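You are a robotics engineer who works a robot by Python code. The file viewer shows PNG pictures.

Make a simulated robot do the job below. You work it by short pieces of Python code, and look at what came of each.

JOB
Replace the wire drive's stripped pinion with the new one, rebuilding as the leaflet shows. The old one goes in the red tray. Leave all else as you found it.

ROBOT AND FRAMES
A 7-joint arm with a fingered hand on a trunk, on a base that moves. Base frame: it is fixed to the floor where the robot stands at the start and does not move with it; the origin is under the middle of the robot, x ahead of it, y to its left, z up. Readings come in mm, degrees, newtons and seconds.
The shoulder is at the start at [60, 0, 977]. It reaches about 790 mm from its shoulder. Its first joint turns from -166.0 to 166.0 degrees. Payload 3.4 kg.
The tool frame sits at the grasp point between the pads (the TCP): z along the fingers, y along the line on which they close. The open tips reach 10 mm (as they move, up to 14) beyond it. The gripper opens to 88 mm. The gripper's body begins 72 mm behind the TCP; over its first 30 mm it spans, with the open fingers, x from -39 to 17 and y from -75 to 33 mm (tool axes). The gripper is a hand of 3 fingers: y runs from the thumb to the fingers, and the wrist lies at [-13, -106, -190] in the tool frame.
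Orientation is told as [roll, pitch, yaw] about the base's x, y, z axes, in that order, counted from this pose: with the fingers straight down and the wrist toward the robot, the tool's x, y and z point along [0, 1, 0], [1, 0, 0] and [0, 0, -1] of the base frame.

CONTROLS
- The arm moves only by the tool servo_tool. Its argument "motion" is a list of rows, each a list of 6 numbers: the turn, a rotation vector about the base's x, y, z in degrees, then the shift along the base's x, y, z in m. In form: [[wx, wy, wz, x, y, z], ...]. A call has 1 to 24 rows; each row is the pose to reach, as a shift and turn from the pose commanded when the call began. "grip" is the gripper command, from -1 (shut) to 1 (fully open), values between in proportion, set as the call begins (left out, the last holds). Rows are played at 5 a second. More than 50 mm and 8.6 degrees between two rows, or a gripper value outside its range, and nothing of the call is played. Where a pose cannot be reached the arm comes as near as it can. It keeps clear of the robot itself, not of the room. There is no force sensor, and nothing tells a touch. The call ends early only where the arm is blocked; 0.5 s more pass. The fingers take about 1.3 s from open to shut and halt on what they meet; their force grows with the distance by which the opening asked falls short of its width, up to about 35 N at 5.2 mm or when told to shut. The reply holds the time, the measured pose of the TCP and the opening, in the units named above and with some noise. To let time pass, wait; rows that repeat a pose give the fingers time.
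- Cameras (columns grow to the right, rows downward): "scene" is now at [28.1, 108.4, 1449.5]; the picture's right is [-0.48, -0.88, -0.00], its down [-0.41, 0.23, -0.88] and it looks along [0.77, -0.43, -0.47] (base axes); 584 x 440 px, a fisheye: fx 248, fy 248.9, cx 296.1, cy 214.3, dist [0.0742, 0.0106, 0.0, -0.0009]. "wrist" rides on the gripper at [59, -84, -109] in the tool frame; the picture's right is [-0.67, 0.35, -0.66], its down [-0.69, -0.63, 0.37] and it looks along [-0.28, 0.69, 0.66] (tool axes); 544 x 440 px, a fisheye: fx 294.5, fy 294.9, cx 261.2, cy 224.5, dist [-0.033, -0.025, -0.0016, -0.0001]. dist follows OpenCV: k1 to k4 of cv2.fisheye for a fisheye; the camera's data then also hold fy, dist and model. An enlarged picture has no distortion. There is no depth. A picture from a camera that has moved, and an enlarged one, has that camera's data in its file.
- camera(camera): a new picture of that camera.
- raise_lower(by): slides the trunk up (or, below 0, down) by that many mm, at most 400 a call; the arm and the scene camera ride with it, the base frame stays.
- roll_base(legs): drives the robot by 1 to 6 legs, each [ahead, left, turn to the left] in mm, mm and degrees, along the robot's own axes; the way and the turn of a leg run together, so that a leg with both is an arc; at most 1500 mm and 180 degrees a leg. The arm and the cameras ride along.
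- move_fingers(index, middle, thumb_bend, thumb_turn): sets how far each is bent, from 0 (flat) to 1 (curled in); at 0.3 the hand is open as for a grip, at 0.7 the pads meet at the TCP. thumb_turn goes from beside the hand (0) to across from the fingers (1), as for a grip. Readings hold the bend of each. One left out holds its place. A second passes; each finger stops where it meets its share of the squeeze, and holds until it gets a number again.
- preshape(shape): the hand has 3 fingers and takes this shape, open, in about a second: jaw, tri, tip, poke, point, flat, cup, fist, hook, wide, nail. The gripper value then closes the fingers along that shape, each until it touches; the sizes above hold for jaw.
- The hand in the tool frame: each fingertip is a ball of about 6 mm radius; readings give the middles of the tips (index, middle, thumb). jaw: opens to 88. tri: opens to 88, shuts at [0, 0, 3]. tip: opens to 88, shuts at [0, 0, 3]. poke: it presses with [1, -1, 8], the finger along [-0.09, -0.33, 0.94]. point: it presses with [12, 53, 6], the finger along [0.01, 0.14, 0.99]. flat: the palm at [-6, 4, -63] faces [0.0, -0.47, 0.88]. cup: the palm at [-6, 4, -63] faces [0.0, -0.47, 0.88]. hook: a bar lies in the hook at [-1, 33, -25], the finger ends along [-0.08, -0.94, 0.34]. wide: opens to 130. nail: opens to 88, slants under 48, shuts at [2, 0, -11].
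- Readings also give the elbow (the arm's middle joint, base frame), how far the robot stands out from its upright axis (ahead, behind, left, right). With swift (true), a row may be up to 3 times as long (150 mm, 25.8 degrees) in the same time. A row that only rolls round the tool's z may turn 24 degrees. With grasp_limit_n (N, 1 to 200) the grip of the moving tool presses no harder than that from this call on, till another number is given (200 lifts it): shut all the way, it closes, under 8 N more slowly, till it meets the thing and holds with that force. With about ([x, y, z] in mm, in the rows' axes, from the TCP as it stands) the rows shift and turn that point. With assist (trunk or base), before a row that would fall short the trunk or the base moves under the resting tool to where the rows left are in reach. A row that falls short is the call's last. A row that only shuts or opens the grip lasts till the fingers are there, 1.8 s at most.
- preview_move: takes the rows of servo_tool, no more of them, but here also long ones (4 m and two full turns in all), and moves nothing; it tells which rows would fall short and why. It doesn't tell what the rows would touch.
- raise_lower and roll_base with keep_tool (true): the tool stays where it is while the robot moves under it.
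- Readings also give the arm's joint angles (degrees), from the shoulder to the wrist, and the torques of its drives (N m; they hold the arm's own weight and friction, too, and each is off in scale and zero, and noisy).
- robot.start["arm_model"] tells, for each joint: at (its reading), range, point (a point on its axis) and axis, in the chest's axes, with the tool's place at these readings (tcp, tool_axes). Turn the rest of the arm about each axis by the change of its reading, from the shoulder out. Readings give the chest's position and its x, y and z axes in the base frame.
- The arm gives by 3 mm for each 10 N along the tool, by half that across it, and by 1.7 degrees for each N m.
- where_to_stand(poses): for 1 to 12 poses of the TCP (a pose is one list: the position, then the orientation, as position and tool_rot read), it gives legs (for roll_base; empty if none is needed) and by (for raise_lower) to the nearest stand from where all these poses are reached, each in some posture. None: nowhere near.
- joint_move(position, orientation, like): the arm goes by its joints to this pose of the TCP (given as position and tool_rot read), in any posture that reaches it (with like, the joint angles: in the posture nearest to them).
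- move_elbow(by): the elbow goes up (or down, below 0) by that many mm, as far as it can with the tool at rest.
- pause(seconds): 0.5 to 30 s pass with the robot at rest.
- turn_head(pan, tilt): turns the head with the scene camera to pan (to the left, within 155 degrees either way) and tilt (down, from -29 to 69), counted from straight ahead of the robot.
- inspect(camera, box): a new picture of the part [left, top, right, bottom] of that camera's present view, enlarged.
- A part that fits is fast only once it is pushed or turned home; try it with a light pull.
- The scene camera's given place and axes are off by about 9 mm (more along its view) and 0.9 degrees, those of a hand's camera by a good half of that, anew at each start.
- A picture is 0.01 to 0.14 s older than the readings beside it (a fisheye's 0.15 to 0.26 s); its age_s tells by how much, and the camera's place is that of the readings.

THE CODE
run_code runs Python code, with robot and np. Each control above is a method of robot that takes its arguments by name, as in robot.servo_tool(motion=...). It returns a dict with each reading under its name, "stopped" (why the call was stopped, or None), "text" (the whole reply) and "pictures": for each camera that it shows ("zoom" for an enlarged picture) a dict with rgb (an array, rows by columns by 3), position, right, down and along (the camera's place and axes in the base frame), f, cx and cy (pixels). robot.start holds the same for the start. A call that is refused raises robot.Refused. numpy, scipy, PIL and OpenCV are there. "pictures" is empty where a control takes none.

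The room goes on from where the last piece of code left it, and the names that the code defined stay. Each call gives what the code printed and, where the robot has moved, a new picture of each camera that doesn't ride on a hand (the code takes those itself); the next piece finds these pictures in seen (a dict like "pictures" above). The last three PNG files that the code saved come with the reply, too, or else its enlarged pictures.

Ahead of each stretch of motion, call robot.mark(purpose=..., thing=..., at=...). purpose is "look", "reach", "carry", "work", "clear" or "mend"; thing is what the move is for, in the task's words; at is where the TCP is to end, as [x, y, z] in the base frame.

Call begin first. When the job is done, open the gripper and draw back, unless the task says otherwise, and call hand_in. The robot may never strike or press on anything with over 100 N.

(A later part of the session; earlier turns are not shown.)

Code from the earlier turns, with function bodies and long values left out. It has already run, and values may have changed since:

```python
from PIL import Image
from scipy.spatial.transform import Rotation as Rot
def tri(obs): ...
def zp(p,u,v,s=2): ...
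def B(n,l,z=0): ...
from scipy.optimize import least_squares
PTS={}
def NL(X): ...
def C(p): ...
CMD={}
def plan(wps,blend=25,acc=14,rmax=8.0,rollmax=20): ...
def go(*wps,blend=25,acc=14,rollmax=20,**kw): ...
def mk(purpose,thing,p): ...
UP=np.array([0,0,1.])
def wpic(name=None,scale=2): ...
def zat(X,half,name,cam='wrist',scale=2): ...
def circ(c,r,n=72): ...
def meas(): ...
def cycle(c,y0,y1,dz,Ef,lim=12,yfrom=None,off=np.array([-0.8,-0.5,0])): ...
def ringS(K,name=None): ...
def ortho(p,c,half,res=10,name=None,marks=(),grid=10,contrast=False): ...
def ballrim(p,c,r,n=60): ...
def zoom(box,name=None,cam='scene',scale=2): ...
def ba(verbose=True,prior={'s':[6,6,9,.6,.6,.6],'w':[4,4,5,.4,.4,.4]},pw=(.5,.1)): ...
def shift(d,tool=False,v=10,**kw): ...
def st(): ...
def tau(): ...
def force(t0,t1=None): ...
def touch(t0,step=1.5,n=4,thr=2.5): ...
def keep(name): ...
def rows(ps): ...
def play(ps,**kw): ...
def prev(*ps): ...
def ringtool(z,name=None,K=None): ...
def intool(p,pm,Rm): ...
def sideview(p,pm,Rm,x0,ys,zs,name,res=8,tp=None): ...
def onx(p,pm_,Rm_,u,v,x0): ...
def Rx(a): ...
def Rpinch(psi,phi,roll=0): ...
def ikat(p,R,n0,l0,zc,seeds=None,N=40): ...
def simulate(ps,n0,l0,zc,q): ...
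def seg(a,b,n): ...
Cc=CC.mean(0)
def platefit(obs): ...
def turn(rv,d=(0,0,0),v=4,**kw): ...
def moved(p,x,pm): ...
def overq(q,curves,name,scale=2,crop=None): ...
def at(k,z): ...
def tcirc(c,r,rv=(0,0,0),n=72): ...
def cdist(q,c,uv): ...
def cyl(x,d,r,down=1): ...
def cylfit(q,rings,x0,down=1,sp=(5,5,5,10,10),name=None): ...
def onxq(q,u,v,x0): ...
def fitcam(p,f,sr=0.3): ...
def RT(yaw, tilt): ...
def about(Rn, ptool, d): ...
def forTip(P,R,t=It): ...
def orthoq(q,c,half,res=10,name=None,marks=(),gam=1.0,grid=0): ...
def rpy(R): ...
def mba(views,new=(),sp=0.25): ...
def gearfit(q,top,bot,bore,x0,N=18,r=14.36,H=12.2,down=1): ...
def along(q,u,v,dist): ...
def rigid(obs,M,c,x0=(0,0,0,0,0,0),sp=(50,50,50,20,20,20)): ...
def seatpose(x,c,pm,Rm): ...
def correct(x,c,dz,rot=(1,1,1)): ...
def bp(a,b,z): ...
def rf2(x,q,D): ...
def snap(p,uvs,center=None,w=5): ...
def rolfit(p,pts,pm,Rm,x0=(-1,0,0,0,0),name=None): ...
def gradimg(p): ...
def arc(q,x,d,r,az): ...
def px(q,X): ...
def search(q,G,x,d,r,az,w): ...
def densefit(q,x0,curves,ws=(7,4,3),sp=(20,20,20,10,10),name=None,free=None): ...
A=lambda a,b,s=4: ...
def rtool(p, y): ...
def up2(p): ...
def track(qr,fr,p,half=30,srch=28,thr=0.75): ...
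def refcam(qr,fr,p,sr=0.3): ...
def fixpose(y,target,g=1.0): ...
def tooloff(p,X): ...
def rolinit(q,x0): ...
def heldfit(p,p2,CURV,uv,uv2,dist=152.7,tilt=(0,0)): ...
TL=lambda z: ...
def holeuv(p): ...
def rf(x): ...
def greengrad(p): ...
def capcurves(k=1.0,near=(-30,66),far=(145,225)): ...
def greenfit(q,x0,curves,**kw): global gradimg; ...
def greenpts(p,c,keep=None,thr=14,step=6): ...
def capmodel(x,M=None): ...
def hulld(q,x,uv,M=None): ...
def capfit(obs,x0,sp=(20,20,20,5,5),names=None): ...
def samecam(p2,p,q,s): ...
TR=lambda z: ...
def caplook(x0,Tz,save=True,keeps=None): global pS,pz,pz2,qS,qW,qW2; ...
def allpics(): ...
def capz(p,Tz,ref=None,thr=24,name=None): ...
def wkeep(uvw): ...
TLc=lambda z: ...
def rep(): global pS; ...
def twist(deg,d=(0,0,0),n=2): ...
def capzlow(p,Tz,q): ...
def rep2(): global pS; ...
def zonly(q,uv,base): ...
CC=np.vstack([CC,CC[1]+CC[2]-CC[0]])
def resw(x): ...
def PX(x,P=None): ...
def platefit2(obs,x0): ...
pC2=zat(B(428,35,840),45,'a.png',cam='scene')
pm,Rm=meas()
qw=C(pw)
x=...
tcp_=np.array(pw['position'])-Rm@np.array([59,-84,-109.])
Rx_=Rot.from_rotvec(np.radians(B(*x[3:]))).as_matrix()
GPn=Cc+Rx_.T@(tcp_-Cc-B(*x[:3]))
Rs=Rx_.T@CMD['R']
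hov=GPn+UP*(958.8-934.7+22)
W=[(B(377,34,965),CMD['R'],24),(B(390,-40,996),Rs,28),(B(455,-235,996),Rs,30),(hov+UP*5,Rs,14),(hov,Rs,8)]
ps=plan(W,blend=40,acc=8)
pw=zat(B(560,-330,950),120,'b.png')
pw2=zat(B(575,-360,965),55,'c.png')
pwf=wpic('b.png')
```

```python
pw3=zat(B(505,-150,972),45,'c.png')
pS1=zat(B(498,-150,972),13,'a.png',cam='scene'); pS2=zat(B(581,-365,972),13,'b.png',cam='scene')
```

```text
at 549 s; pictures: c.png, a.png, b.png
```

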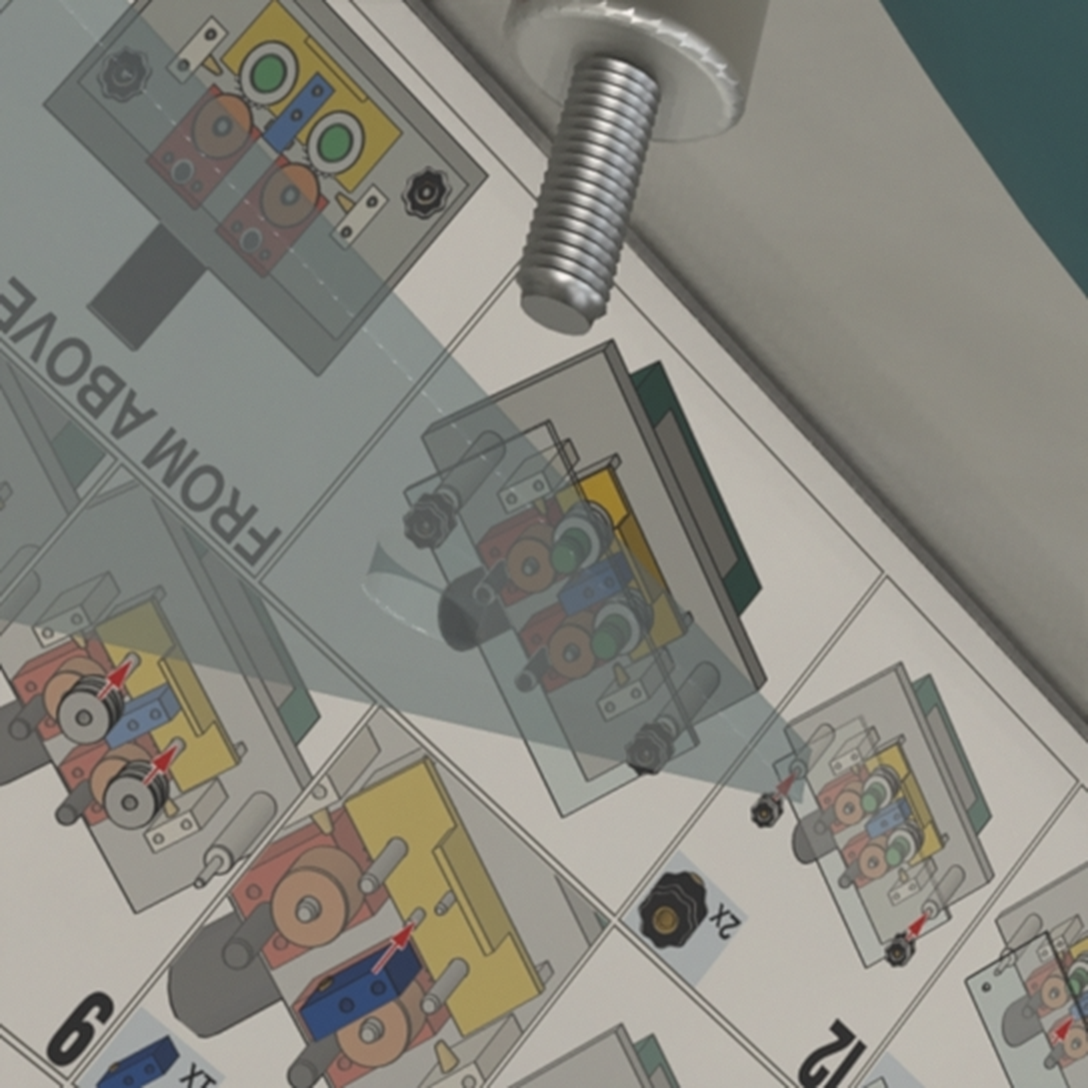

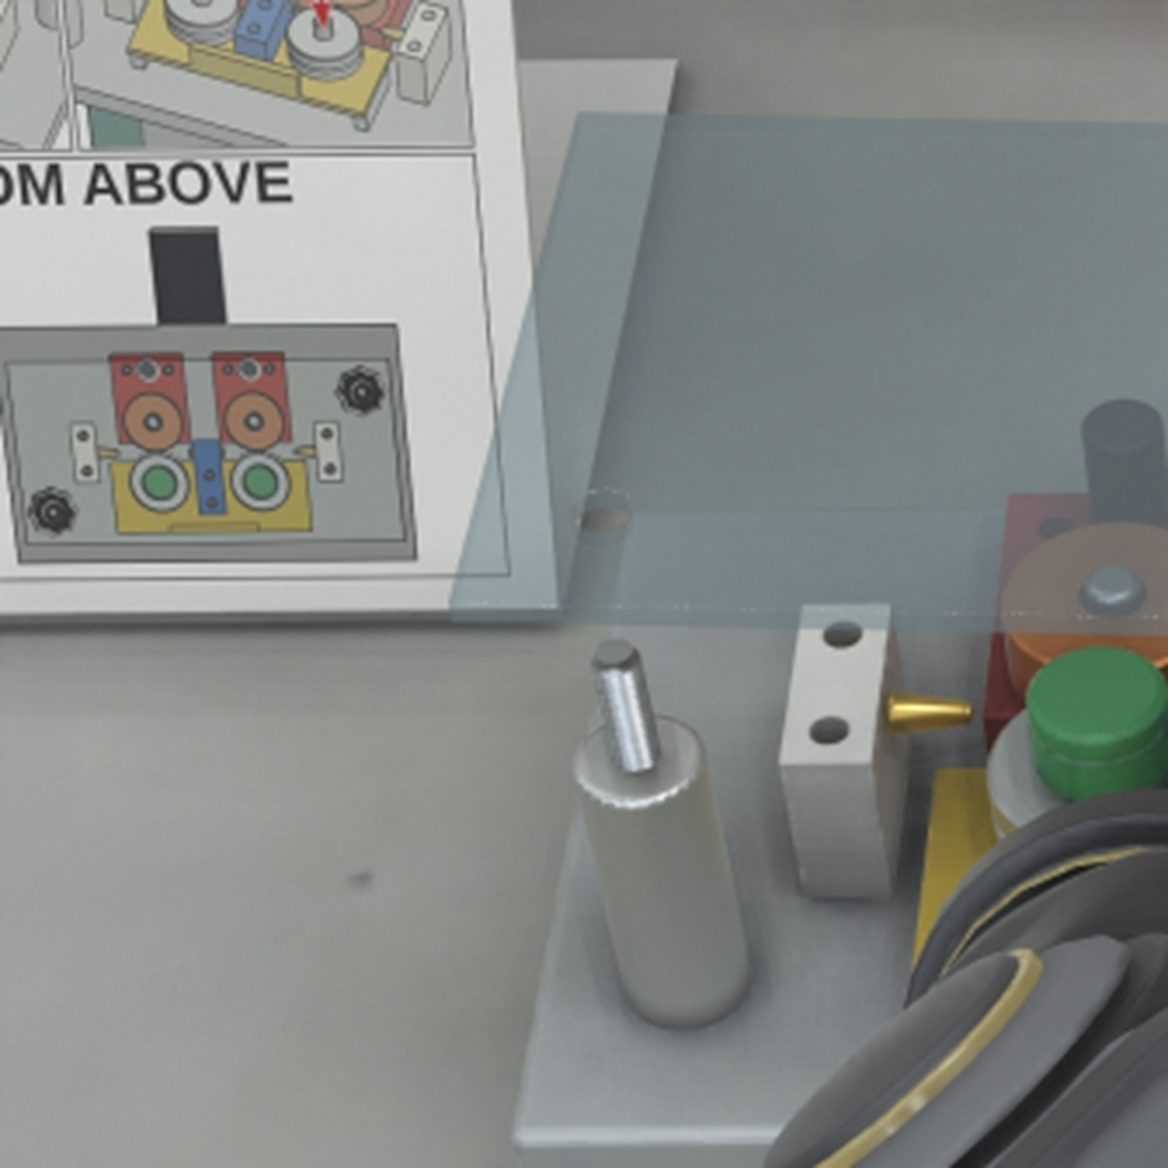

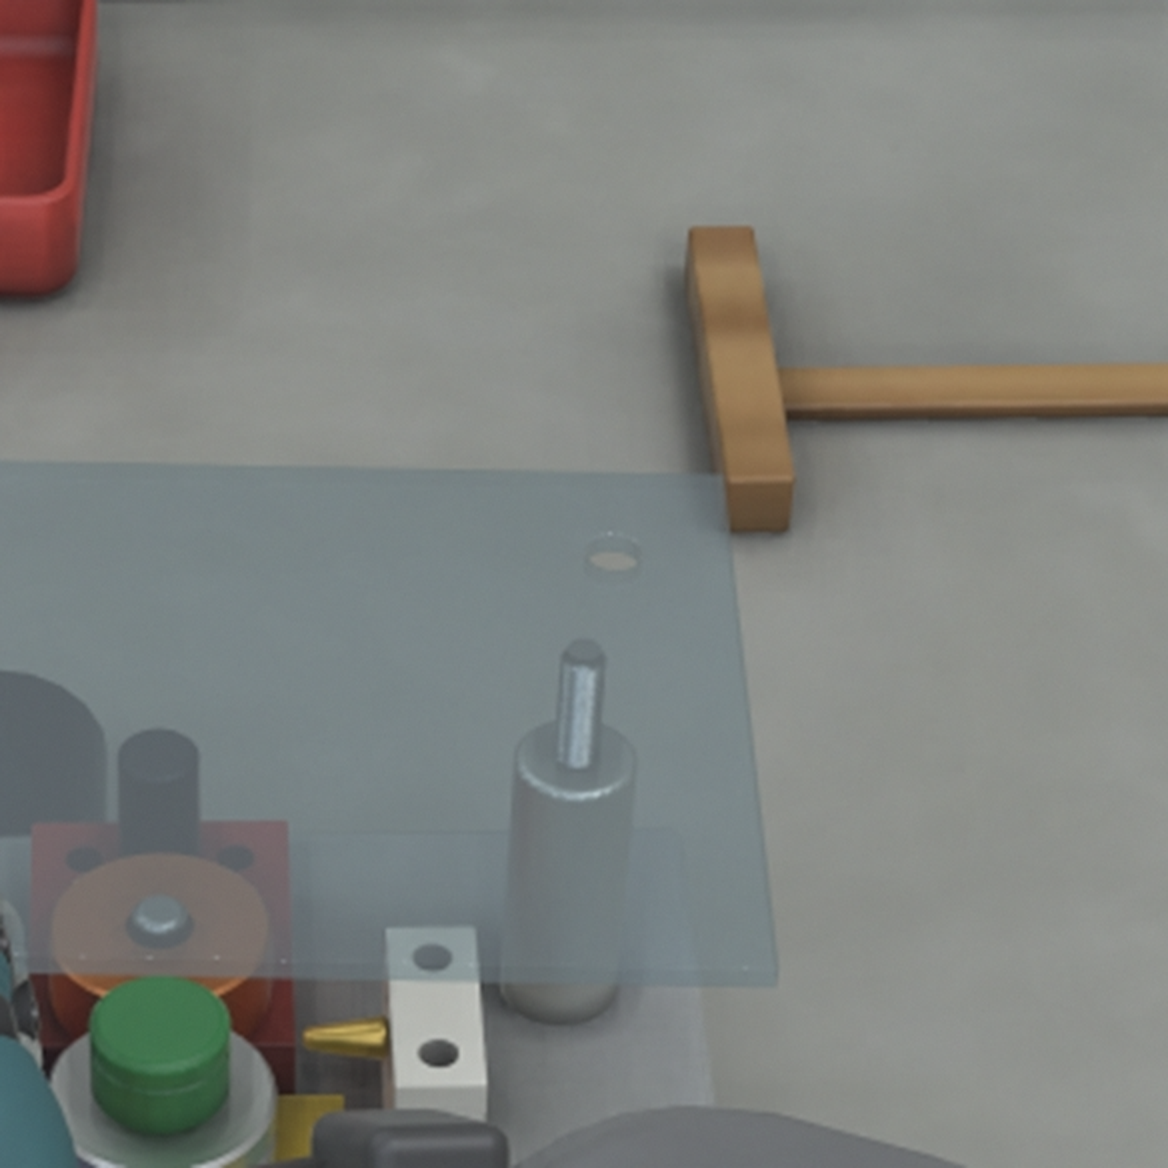

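```python
def fitmulti(PF,sr=0.3):
    c=B(540,-258,930)
    def res(x): return np.concatenate([(px(moved(p,x,c),np.array([PTS[k] for k in f]))-np.array(list(f.values()))).ravel()*(900/p['f'])**0.5 for p,f in PF]+[x[3:]/sr,x[:3]/3])
    s=least_squares(res,np.zeros(6)); print('cam',s.x.round(2).tolist(),'res',s.fun[:-6].round(1).tolist())
    return lambda p:moved(p,s.x,c)
QS=fitmulti([(pS1,{'s1':(615,654),'wL1':(829,729),'wL2':(842,634),'pL':(1113,584)}),(pS2,{'s2':(583,651),'wR1':(438,1053),'wR2':(432,957),'pR':(158,913)})])
QW=fitmulti([(pw,{'s2':(575,569),'wR1':(843,467),'wR2':(806,513),'pR':(905,657),'yFR':(1018,394),'yBR':(915,500),'b2':(1056,710)}),(pw2,{'s2':(643,553)}),(pw3,{'s1':(557,311)})])
MC={'FL':CC[0],'FR':CC[1],'BL':CC[2],'BR':CC[3],'FLb':CC[0]-UP*4,'FRb':CC[1]-UP*4,'h1':at('s1',936.7),'h2':at('s2',936.7),'h1t':at('s1',938.7),'h2t':at('s2',938.7),'h2b':at('s2',934.7),'h1b':at('s1',934.7)}
def coverfit(obs,x0,edges=()):
    x0=np.array(x0,float)
    def res(z):
        x=x0+z; r=[(px(q,PX(x,np.array([MC[k] for k in f])))-np.array(list(f.values()))).ravel()*(900/q['f'])**0.5 for q,f in obs]
        r+=[cdist(q,PX(x,np.linspace(MC[a],MC[b],60)),uv)*(900/q['f'])**0.5*0.7 for q,a,b,uv in edges]
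        return np.concatenate(r+[z/100])
    s=least_squares(res,np.zeros(6)); x=x0+s.x
    print('shift',x[:3].round(2).tolist(),'rot',x[3:].round(2).tolist(),'res',s.fun[:-6].round(1).tolist())
    for k,sn in (('h1b','s1'),('h2b','s2')): print(k,'off stud top',NL(PX(x,MC[k][None])[0]-PTS[sn]).round(2).tolist())
    return x
x=coverfit([(QS(pS1),{'h1':(603,516),'FL':(450,606),'FLb':(453,620),'BL':(577,113)}),(QS(pS2),{'h2':(613,560),'FR':(778,970),'FRb':(776,987),'BR':(724,475)}),
 (QW(pw),{'FR':(440,216),'FRb':(466,210)}),(QW(pw2),{'h2t':(443,634),'BR':(277,577)}),(QW(pw3),{'FL':(800,802),'FLb':(812,748)})],(0,0,46,0,0,0),
 edges=[(QW(pw3),'FL','FR',[(160,110),(300,268),(420,392)]),(QW(pw2),'FL','FR',[(690,132),(855,305),(1030,497)])])
print('h2 by two views',NL(tri([zp(QS(pS2),613,560),zp(QW(pw2),457,627)])[0]-PTS['s2']))
overq(QW(pw3),[PX(x,circ(MC['h1t'],5.3)),PX(x,circ(MC['h1b'],5.3)),circ(PTS['s1'],3.1)],'c.png')
```

```text
cam [-0.47, 0.15, 0.13, -0.05, 0.14, -0.09] res [-0.2, -0.3, -0.3, 0.4, -0.4, 0.0, 1.4, 0.2, 0.2, -0.3, -0.3, -0.0, -0.7, 0.1, 0.4, -0.1]
cam [-0.45, 2.71, 0.24, -0.18, 0.0, -0.1] res [-4.2, 2.5, 0.3, -2.2, 0.8, -2.0, 4.8, 4.6, -3.9, 4.5, -2.0, 0.2, 2.9, -0.9, 1.4, -3.9, 0.2, -0.4]
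shift [1.56, -2.32, 45.41] rot [1.09, 0.14, -1.31] res [-1.4, 1.8, -0.4, -1.6, 0.6, 1.6, -2.1, -1.3, -1.8, -2.2, -2.4, -1.3, -3.0, -0.1, -5.1, -1.9, -1.5, -1.5, 0.3, -2.7, -2.1, 2.3, 3.0, -2.5, -0.6, -0.0, -2.1, 0.2, 0.3, -2.4, -0.1, -1.1, 1.4, 0.1]
h1b off stud top [4.03, -1.35, 23.45]
h2b off stud top [-0.93, -3.15, 19.17]
h2 by two views [-2.1 -3.2 21.6]
at 549 s; pictures: c.png
```

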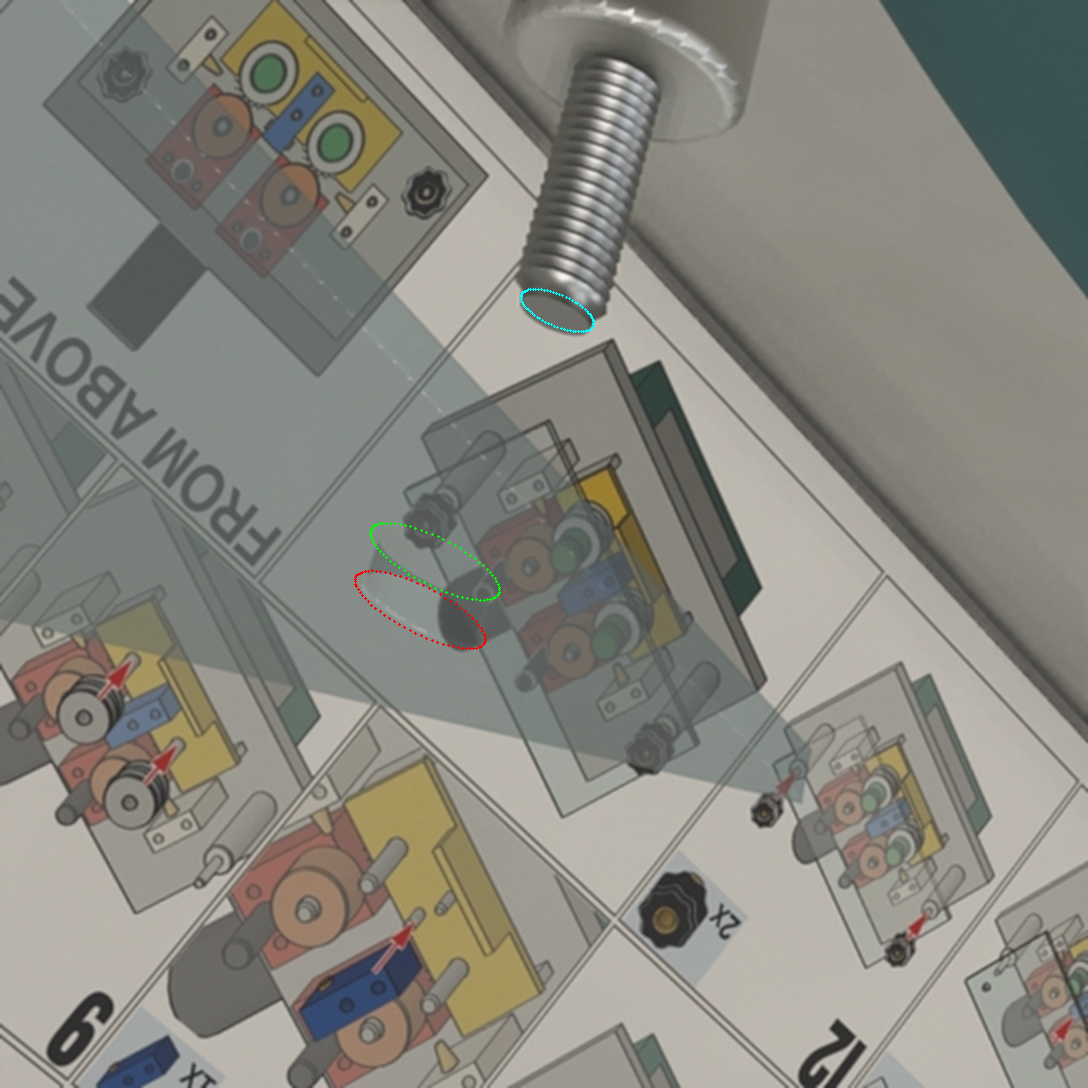

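```python
import inspect as _i, linecache
ks=sorted([k for k in linecache.cache if k.startswith('code')],key=lambda s:int(s[4:]) if s[4:].isdigit() else 0)
xx=x.copy(); xx[0]-=0.3
p_,R_=correct(xx,Cc,27.5); print(NL(p_),rpy(R_))
mk('carry','clear cover',GPn)
go((p_,R_,6),acc=4); st()
pS1=zat(B(498,-150,960),13,'a.png',cam='scene'); pS2=zat(B(581,-365,960),13,'b.png',cam='scene')
pw3=zat(B(500,-150,960),45,'c.png')
```

```text
[ 485.8 -259.2  963.4] [159.5  82.6 -36.1]
t 550.2 stop None NL [485.21, -260.1, 965.5] rot [159.2, 82.3, -36.5] err [-0.56, -0.9, 2.14] w 0.0 q [-61.4, 17.0, -22.2, 123.4, -107.1, 30.4, -45.7] chest z 1016.3
   tips [[5.4, 5.3, 2.9], [-9.2, 4.8, 3.5], [1.2, -4.7, 1.9]] tau [0.62, -6.57, -0.9, -4.54, -0.47, 0.84, 0.03]
at 550 s; pictures: scene, a.png, b.png, c.png
```

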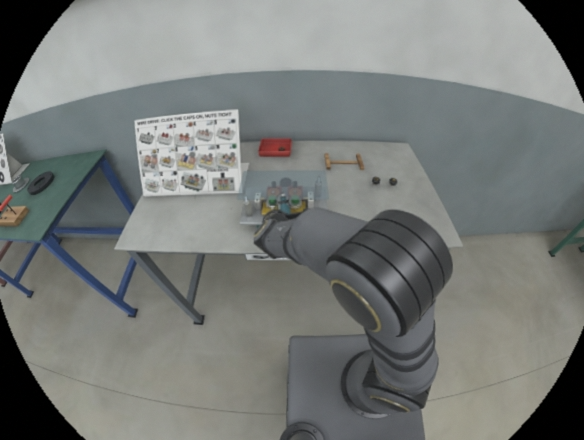

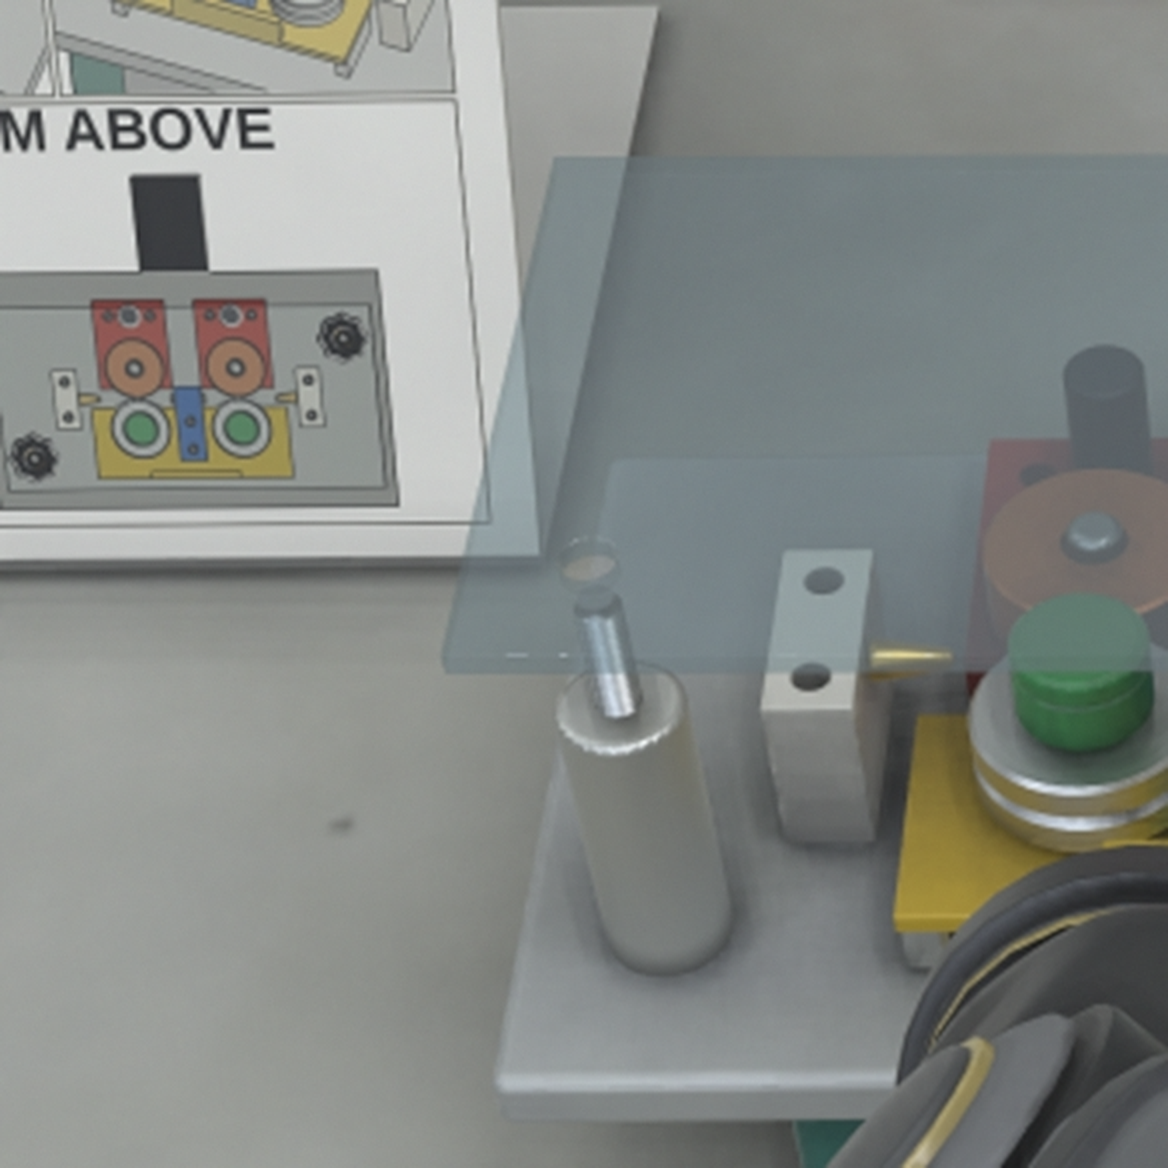

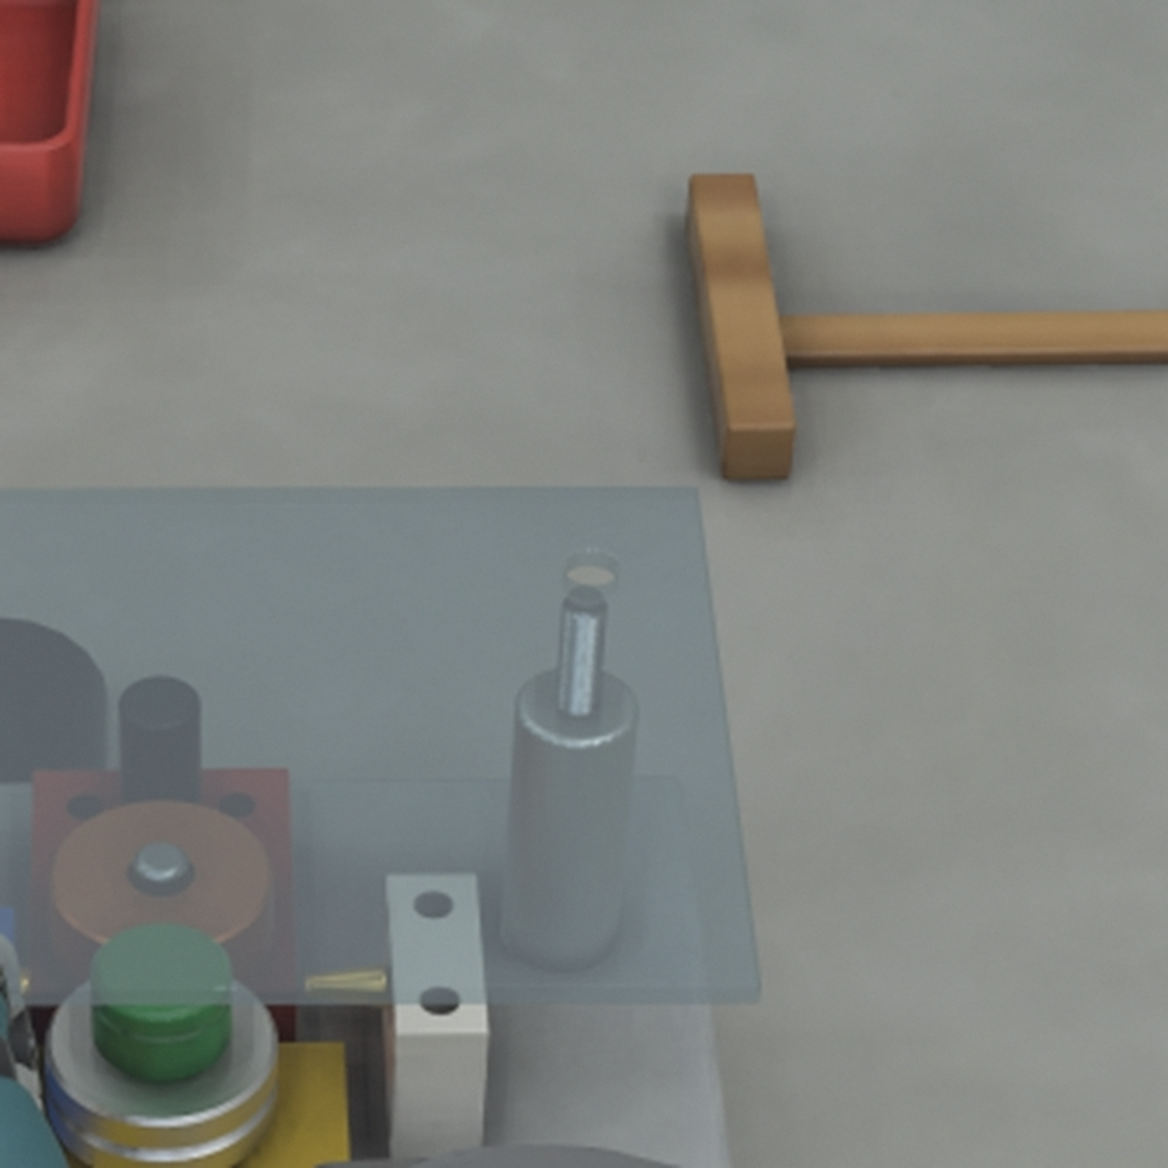

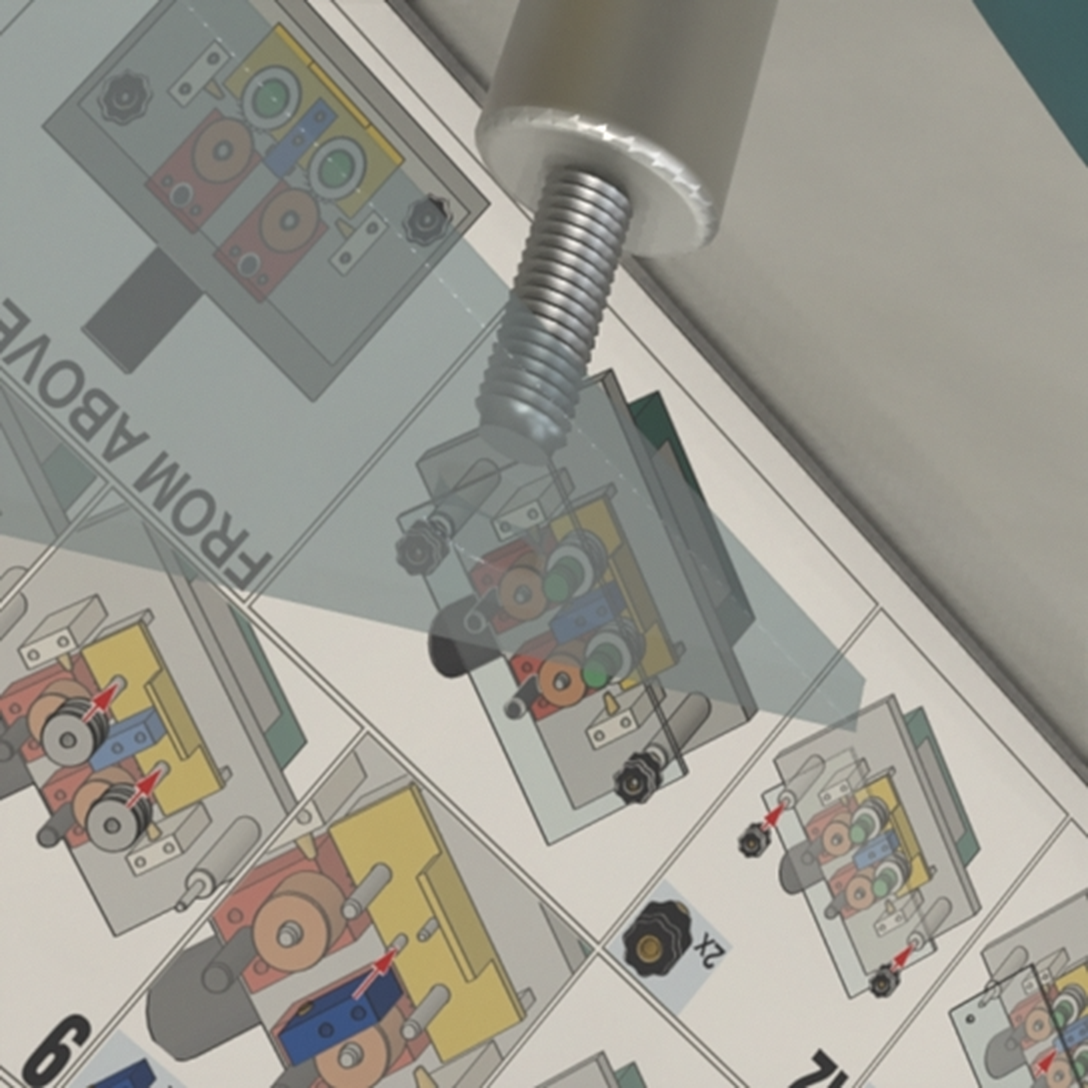

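```python
pw2=zat(B(575,-360,955),40,'c.png'); pw=zat(B(560,-330,950),120,'b.png')
```

```text
at 550 s; pictures: c.png, b.png
```

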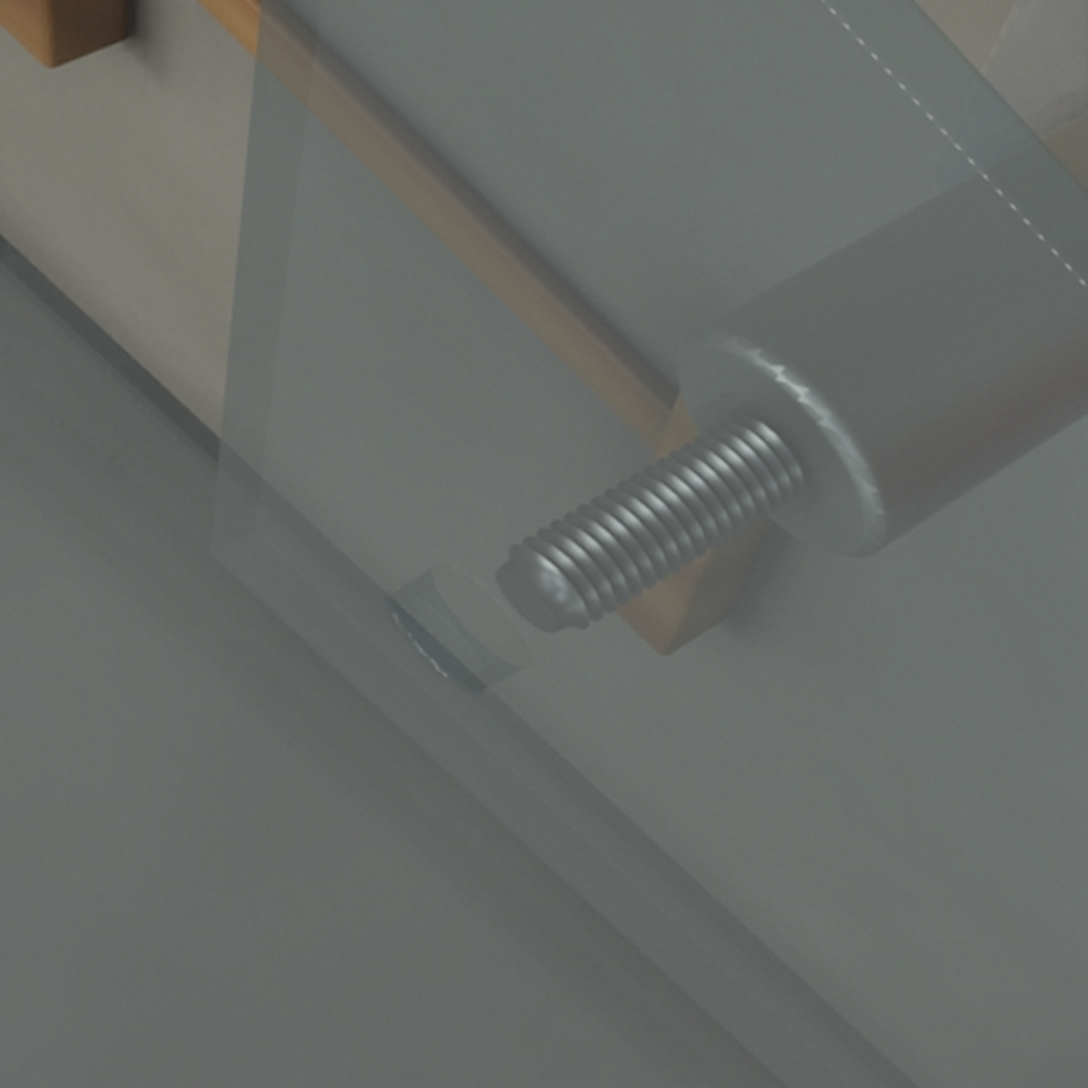

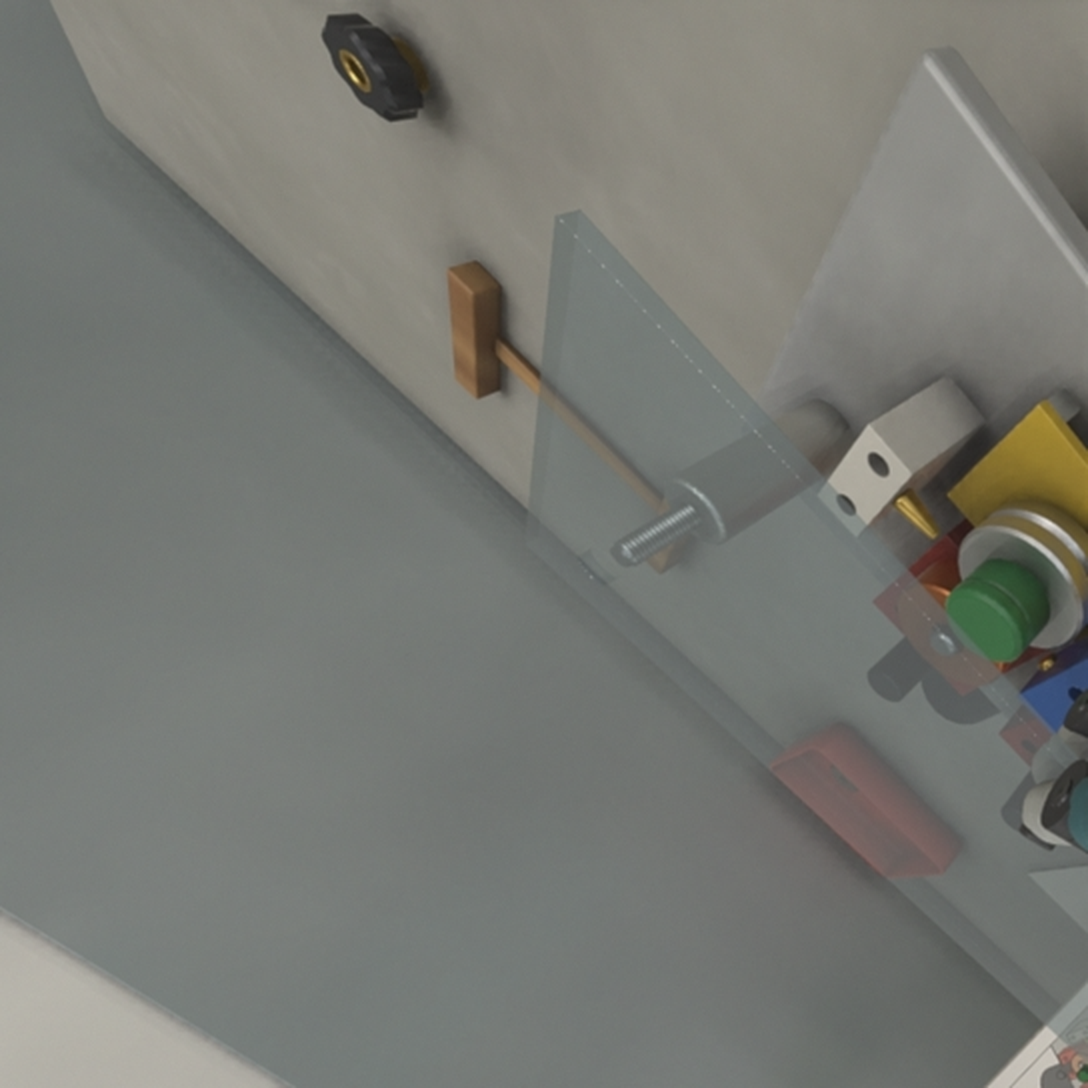

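```python
QS=fitmulti([(pS1,{'s1':(596,598),'wL1':(810,676),'wL2':(823,580),'pL':(1093,532)}),(pS2,{'s2':(584,597),'wR1':(439,1000),'wR2':(433,904),'pR':(159,860)})])
QW=fitmulti([(pw,{'s2':(622,554),'wR1':(878,464),'wR2':(845,505),'pR':(941,642),'yFR':(1045,401),'yBR':(948,494)}),(pw2,{'s2':(524,596)}),(pw3,{'s1':(517,443)})])
x=coverfit([(QS(pS1),{'h1':(588,565),'FL':(442,658),'FLb':(445,672),'BL':(553,157)}),(QS(pS2),{'h2':(591,574),'FR':(762,987),'FRb':(760,1003),'BR':(697,488)}),
 (QW(pw),{'FR':(556,215),'FRb':(580,210)}),(QW(pw2),{'h2t':(438,641),'h2b':(480,617),'BR':(211,549)}),(QW(pw3),{'FL':(854,731),'FLb':(865,680)})],(0,0,28,0,0,0),
 edges=[(QW(pw3),'FL','FR',[(190,10),(305,140),(450,290)]),(QW(pw2),'FL','FR',[(830,10),(950,140),(1080,280)])])
print('h2 by two views',NL(tri([zp(QS(pS2),591,574),zp(QW(pw2),459,629)])[0]-PTS['s2']))
overq(QW(pw3),[PX(x,circ(MC['h1t'],5.3)),PX(x,circ(MC['h1b'],5.3)),circ(PTS['s1'],3.1)],'c.png',crop=(300,300,750,750))
im=Image.open('c.png').resize((900,900),Image.LANCZOS); im.save('c.png')
im=Image.fromarray(pw3['rgb']).resize((1088,1088),Image.LANCZOS).crop((300,300,750,750)).resize((900,900),Image.LANCZOS)
from PIL import ImageOps
ImageOps.autocontrast(im,cutoff=2).save('b.png')
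```

```text
cam [-0.23, 0.07, -0.21, -0.12, -0.08, -0.14] res [-0.4, 0.3, -0.4, -0.0, -0.5, 0.4, 2.0, -0.8, 0.0, 0.1, -0.2, -0.2, -0.7, 0.2, 0.3, 0.0]
cam [1.05, -0.02, 0.36, 0.16, -0.08, 0.16] res [-4.7, 2.7, 1.2, -1.6, 2.4, -3.1, 1.9, 2.0, -5.8, 5.9, 1.1, 0.9, 1.2, -3.5, 1.6, -0.4]
shift [0.04, 0.02, 28.24] rot [0.22, -0.16, -0.42] res [-0.3, 0.5, -0.6, -2.4, 0.5, 0.3, -1.6, 0.2, -1.9, -0.4, -2.9, -2.8, -3.2, -1.4, -4.2, -1.1, -0.3, -0.4, 0.7, -2.4, -3.4, -1.3, 0.4, -4.3, 1.9, 3.6, 0.1, 0.6, -0.6, -0.9, 0.1, -2.0, 1.1, -0.2, -0.0, 0.5]
h1b off stud top [0.83, 0.33, 4.45]
h2b off stud top [-0.73, -0.26, 3.86]
h2 by two views [-0.6 -0.4  5.8]
at 550 s; pictures: c.png, b.png
```

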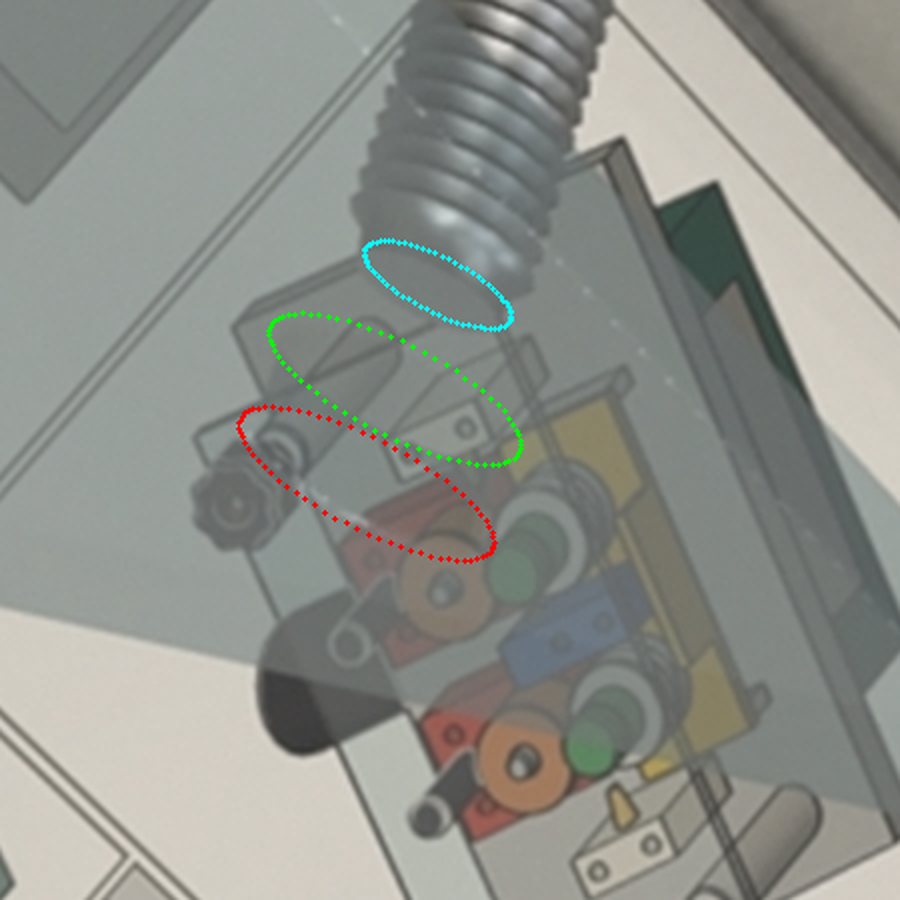

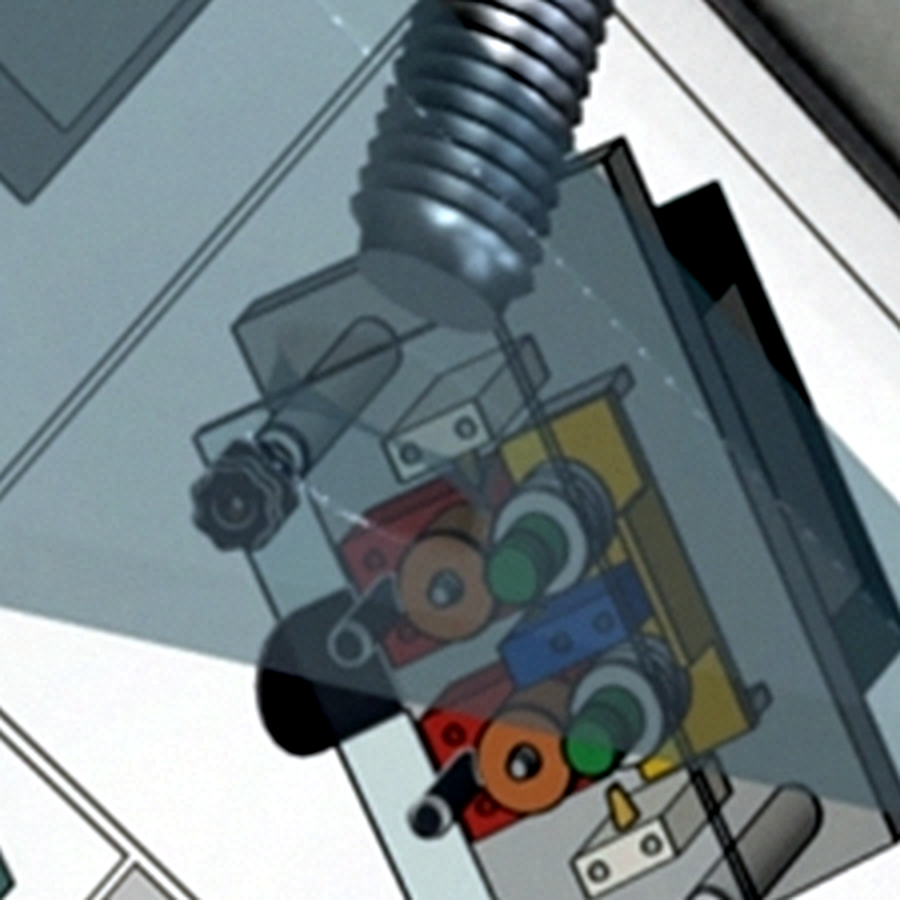

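```python
xx=x.copy(); xx[5]=-0.35
t0=tau()
p_,R_=correct(xx,Cc,26); 
go((p_,R_,3),(p_-UP*7,R_,3),acc=3); print(force(t0)); st()
pS1=zat(B(498,-150,955),13,'a.png',cam='scene'); pS2=zat(B(581,-365,955),13,'b.png',cam='scene')
```

```text
[-1.3 -0.4  0.4]
t 551.3 stop None NL [486.25, -260.39, 954.5] rot [157.7, 82.5, -37.4] err [0.51, -0.83, 0.22] w 0.0 q [-60.8, 18.3, -22.0, 123.7, -110.1, 30.1, -42.6] chest z 1016.3
   tips [[5.4, 5.3, 2.9], [-9.3, 4.0, 2.8], [0.8, -5.2, 2.5]] tau [0.78, -6.67, -0.95, -4.89, -0.45, 0.76, 0.04]
at 551 s; pictures: scene, a.png, b.png
```

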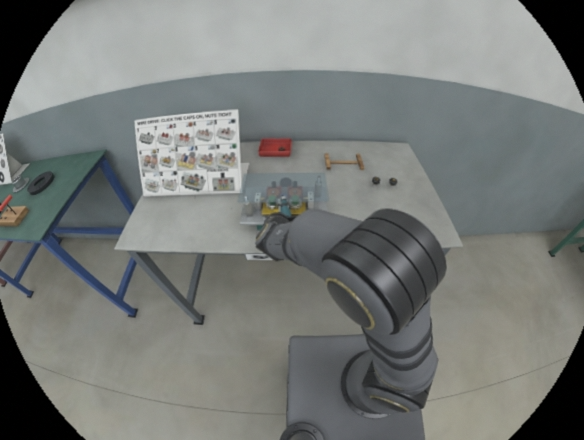

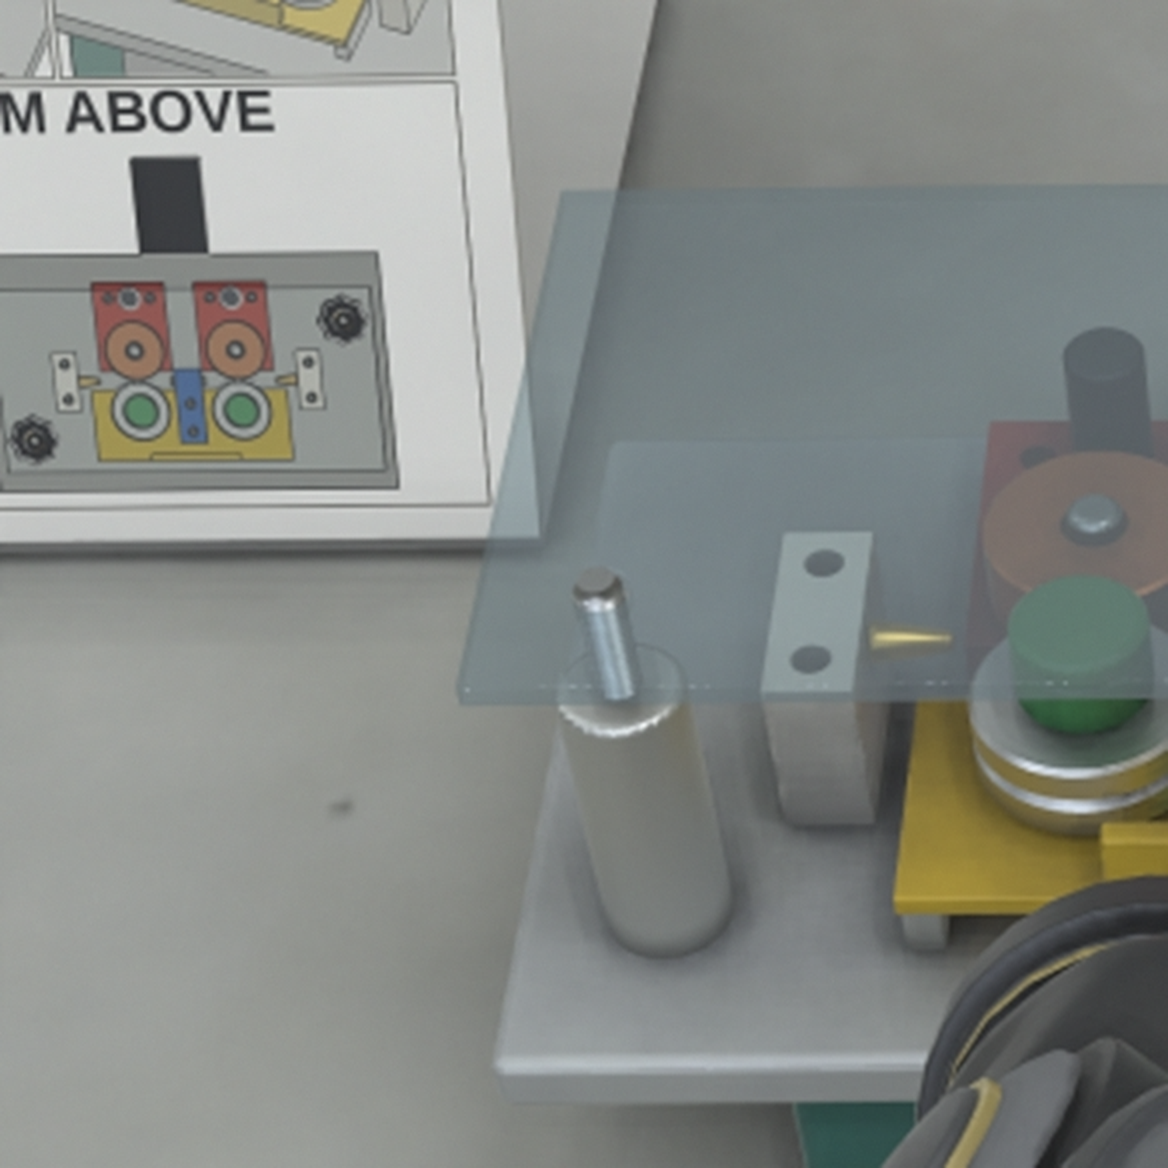

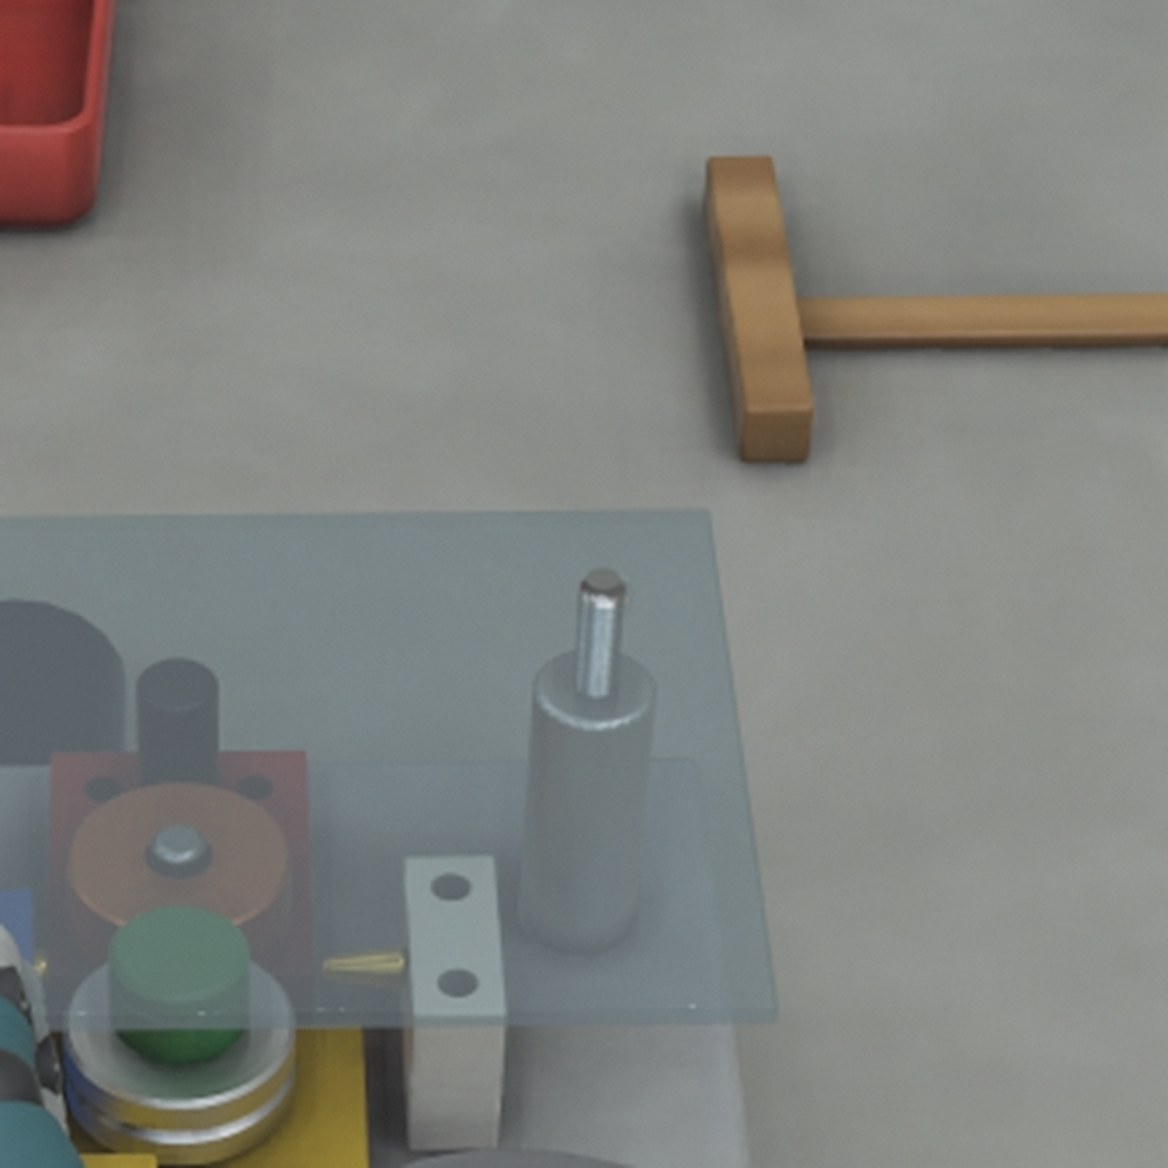

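```python
t0=tau()
shift((0,0,-17.5),v=5,acc=4); print(force(t0)); st()
pw2=zat(B(575,-360,940),40,'c.png'); pw3=zat(B(500,-150,940),45,'a.png'); pw4=zat(B(492,-258,925),70,'b.png')
```

```text
[2.6 0.4 0. ]
t 552.6 stop None NL [484.93, -258.93, 935.8] rot [158.0, 82.6, -37.3] err [-0.82, 0.63, -0.98] w 0.0 q [-60.0, 21.6, -21.0, 123.8, -114.5, 31.1, -36.4] chest z 1016.4
   tips [[5.4, 5.3, 2.9], [-9.3, 4.0, 2.8], [0.8, -5.2, 2.5]] tau [0.65, -6.56, -0.42, -4.08, -0.33, 0.65, -0.01]
at 553 s; pictures: scene, c.png, a.png, b.png
```

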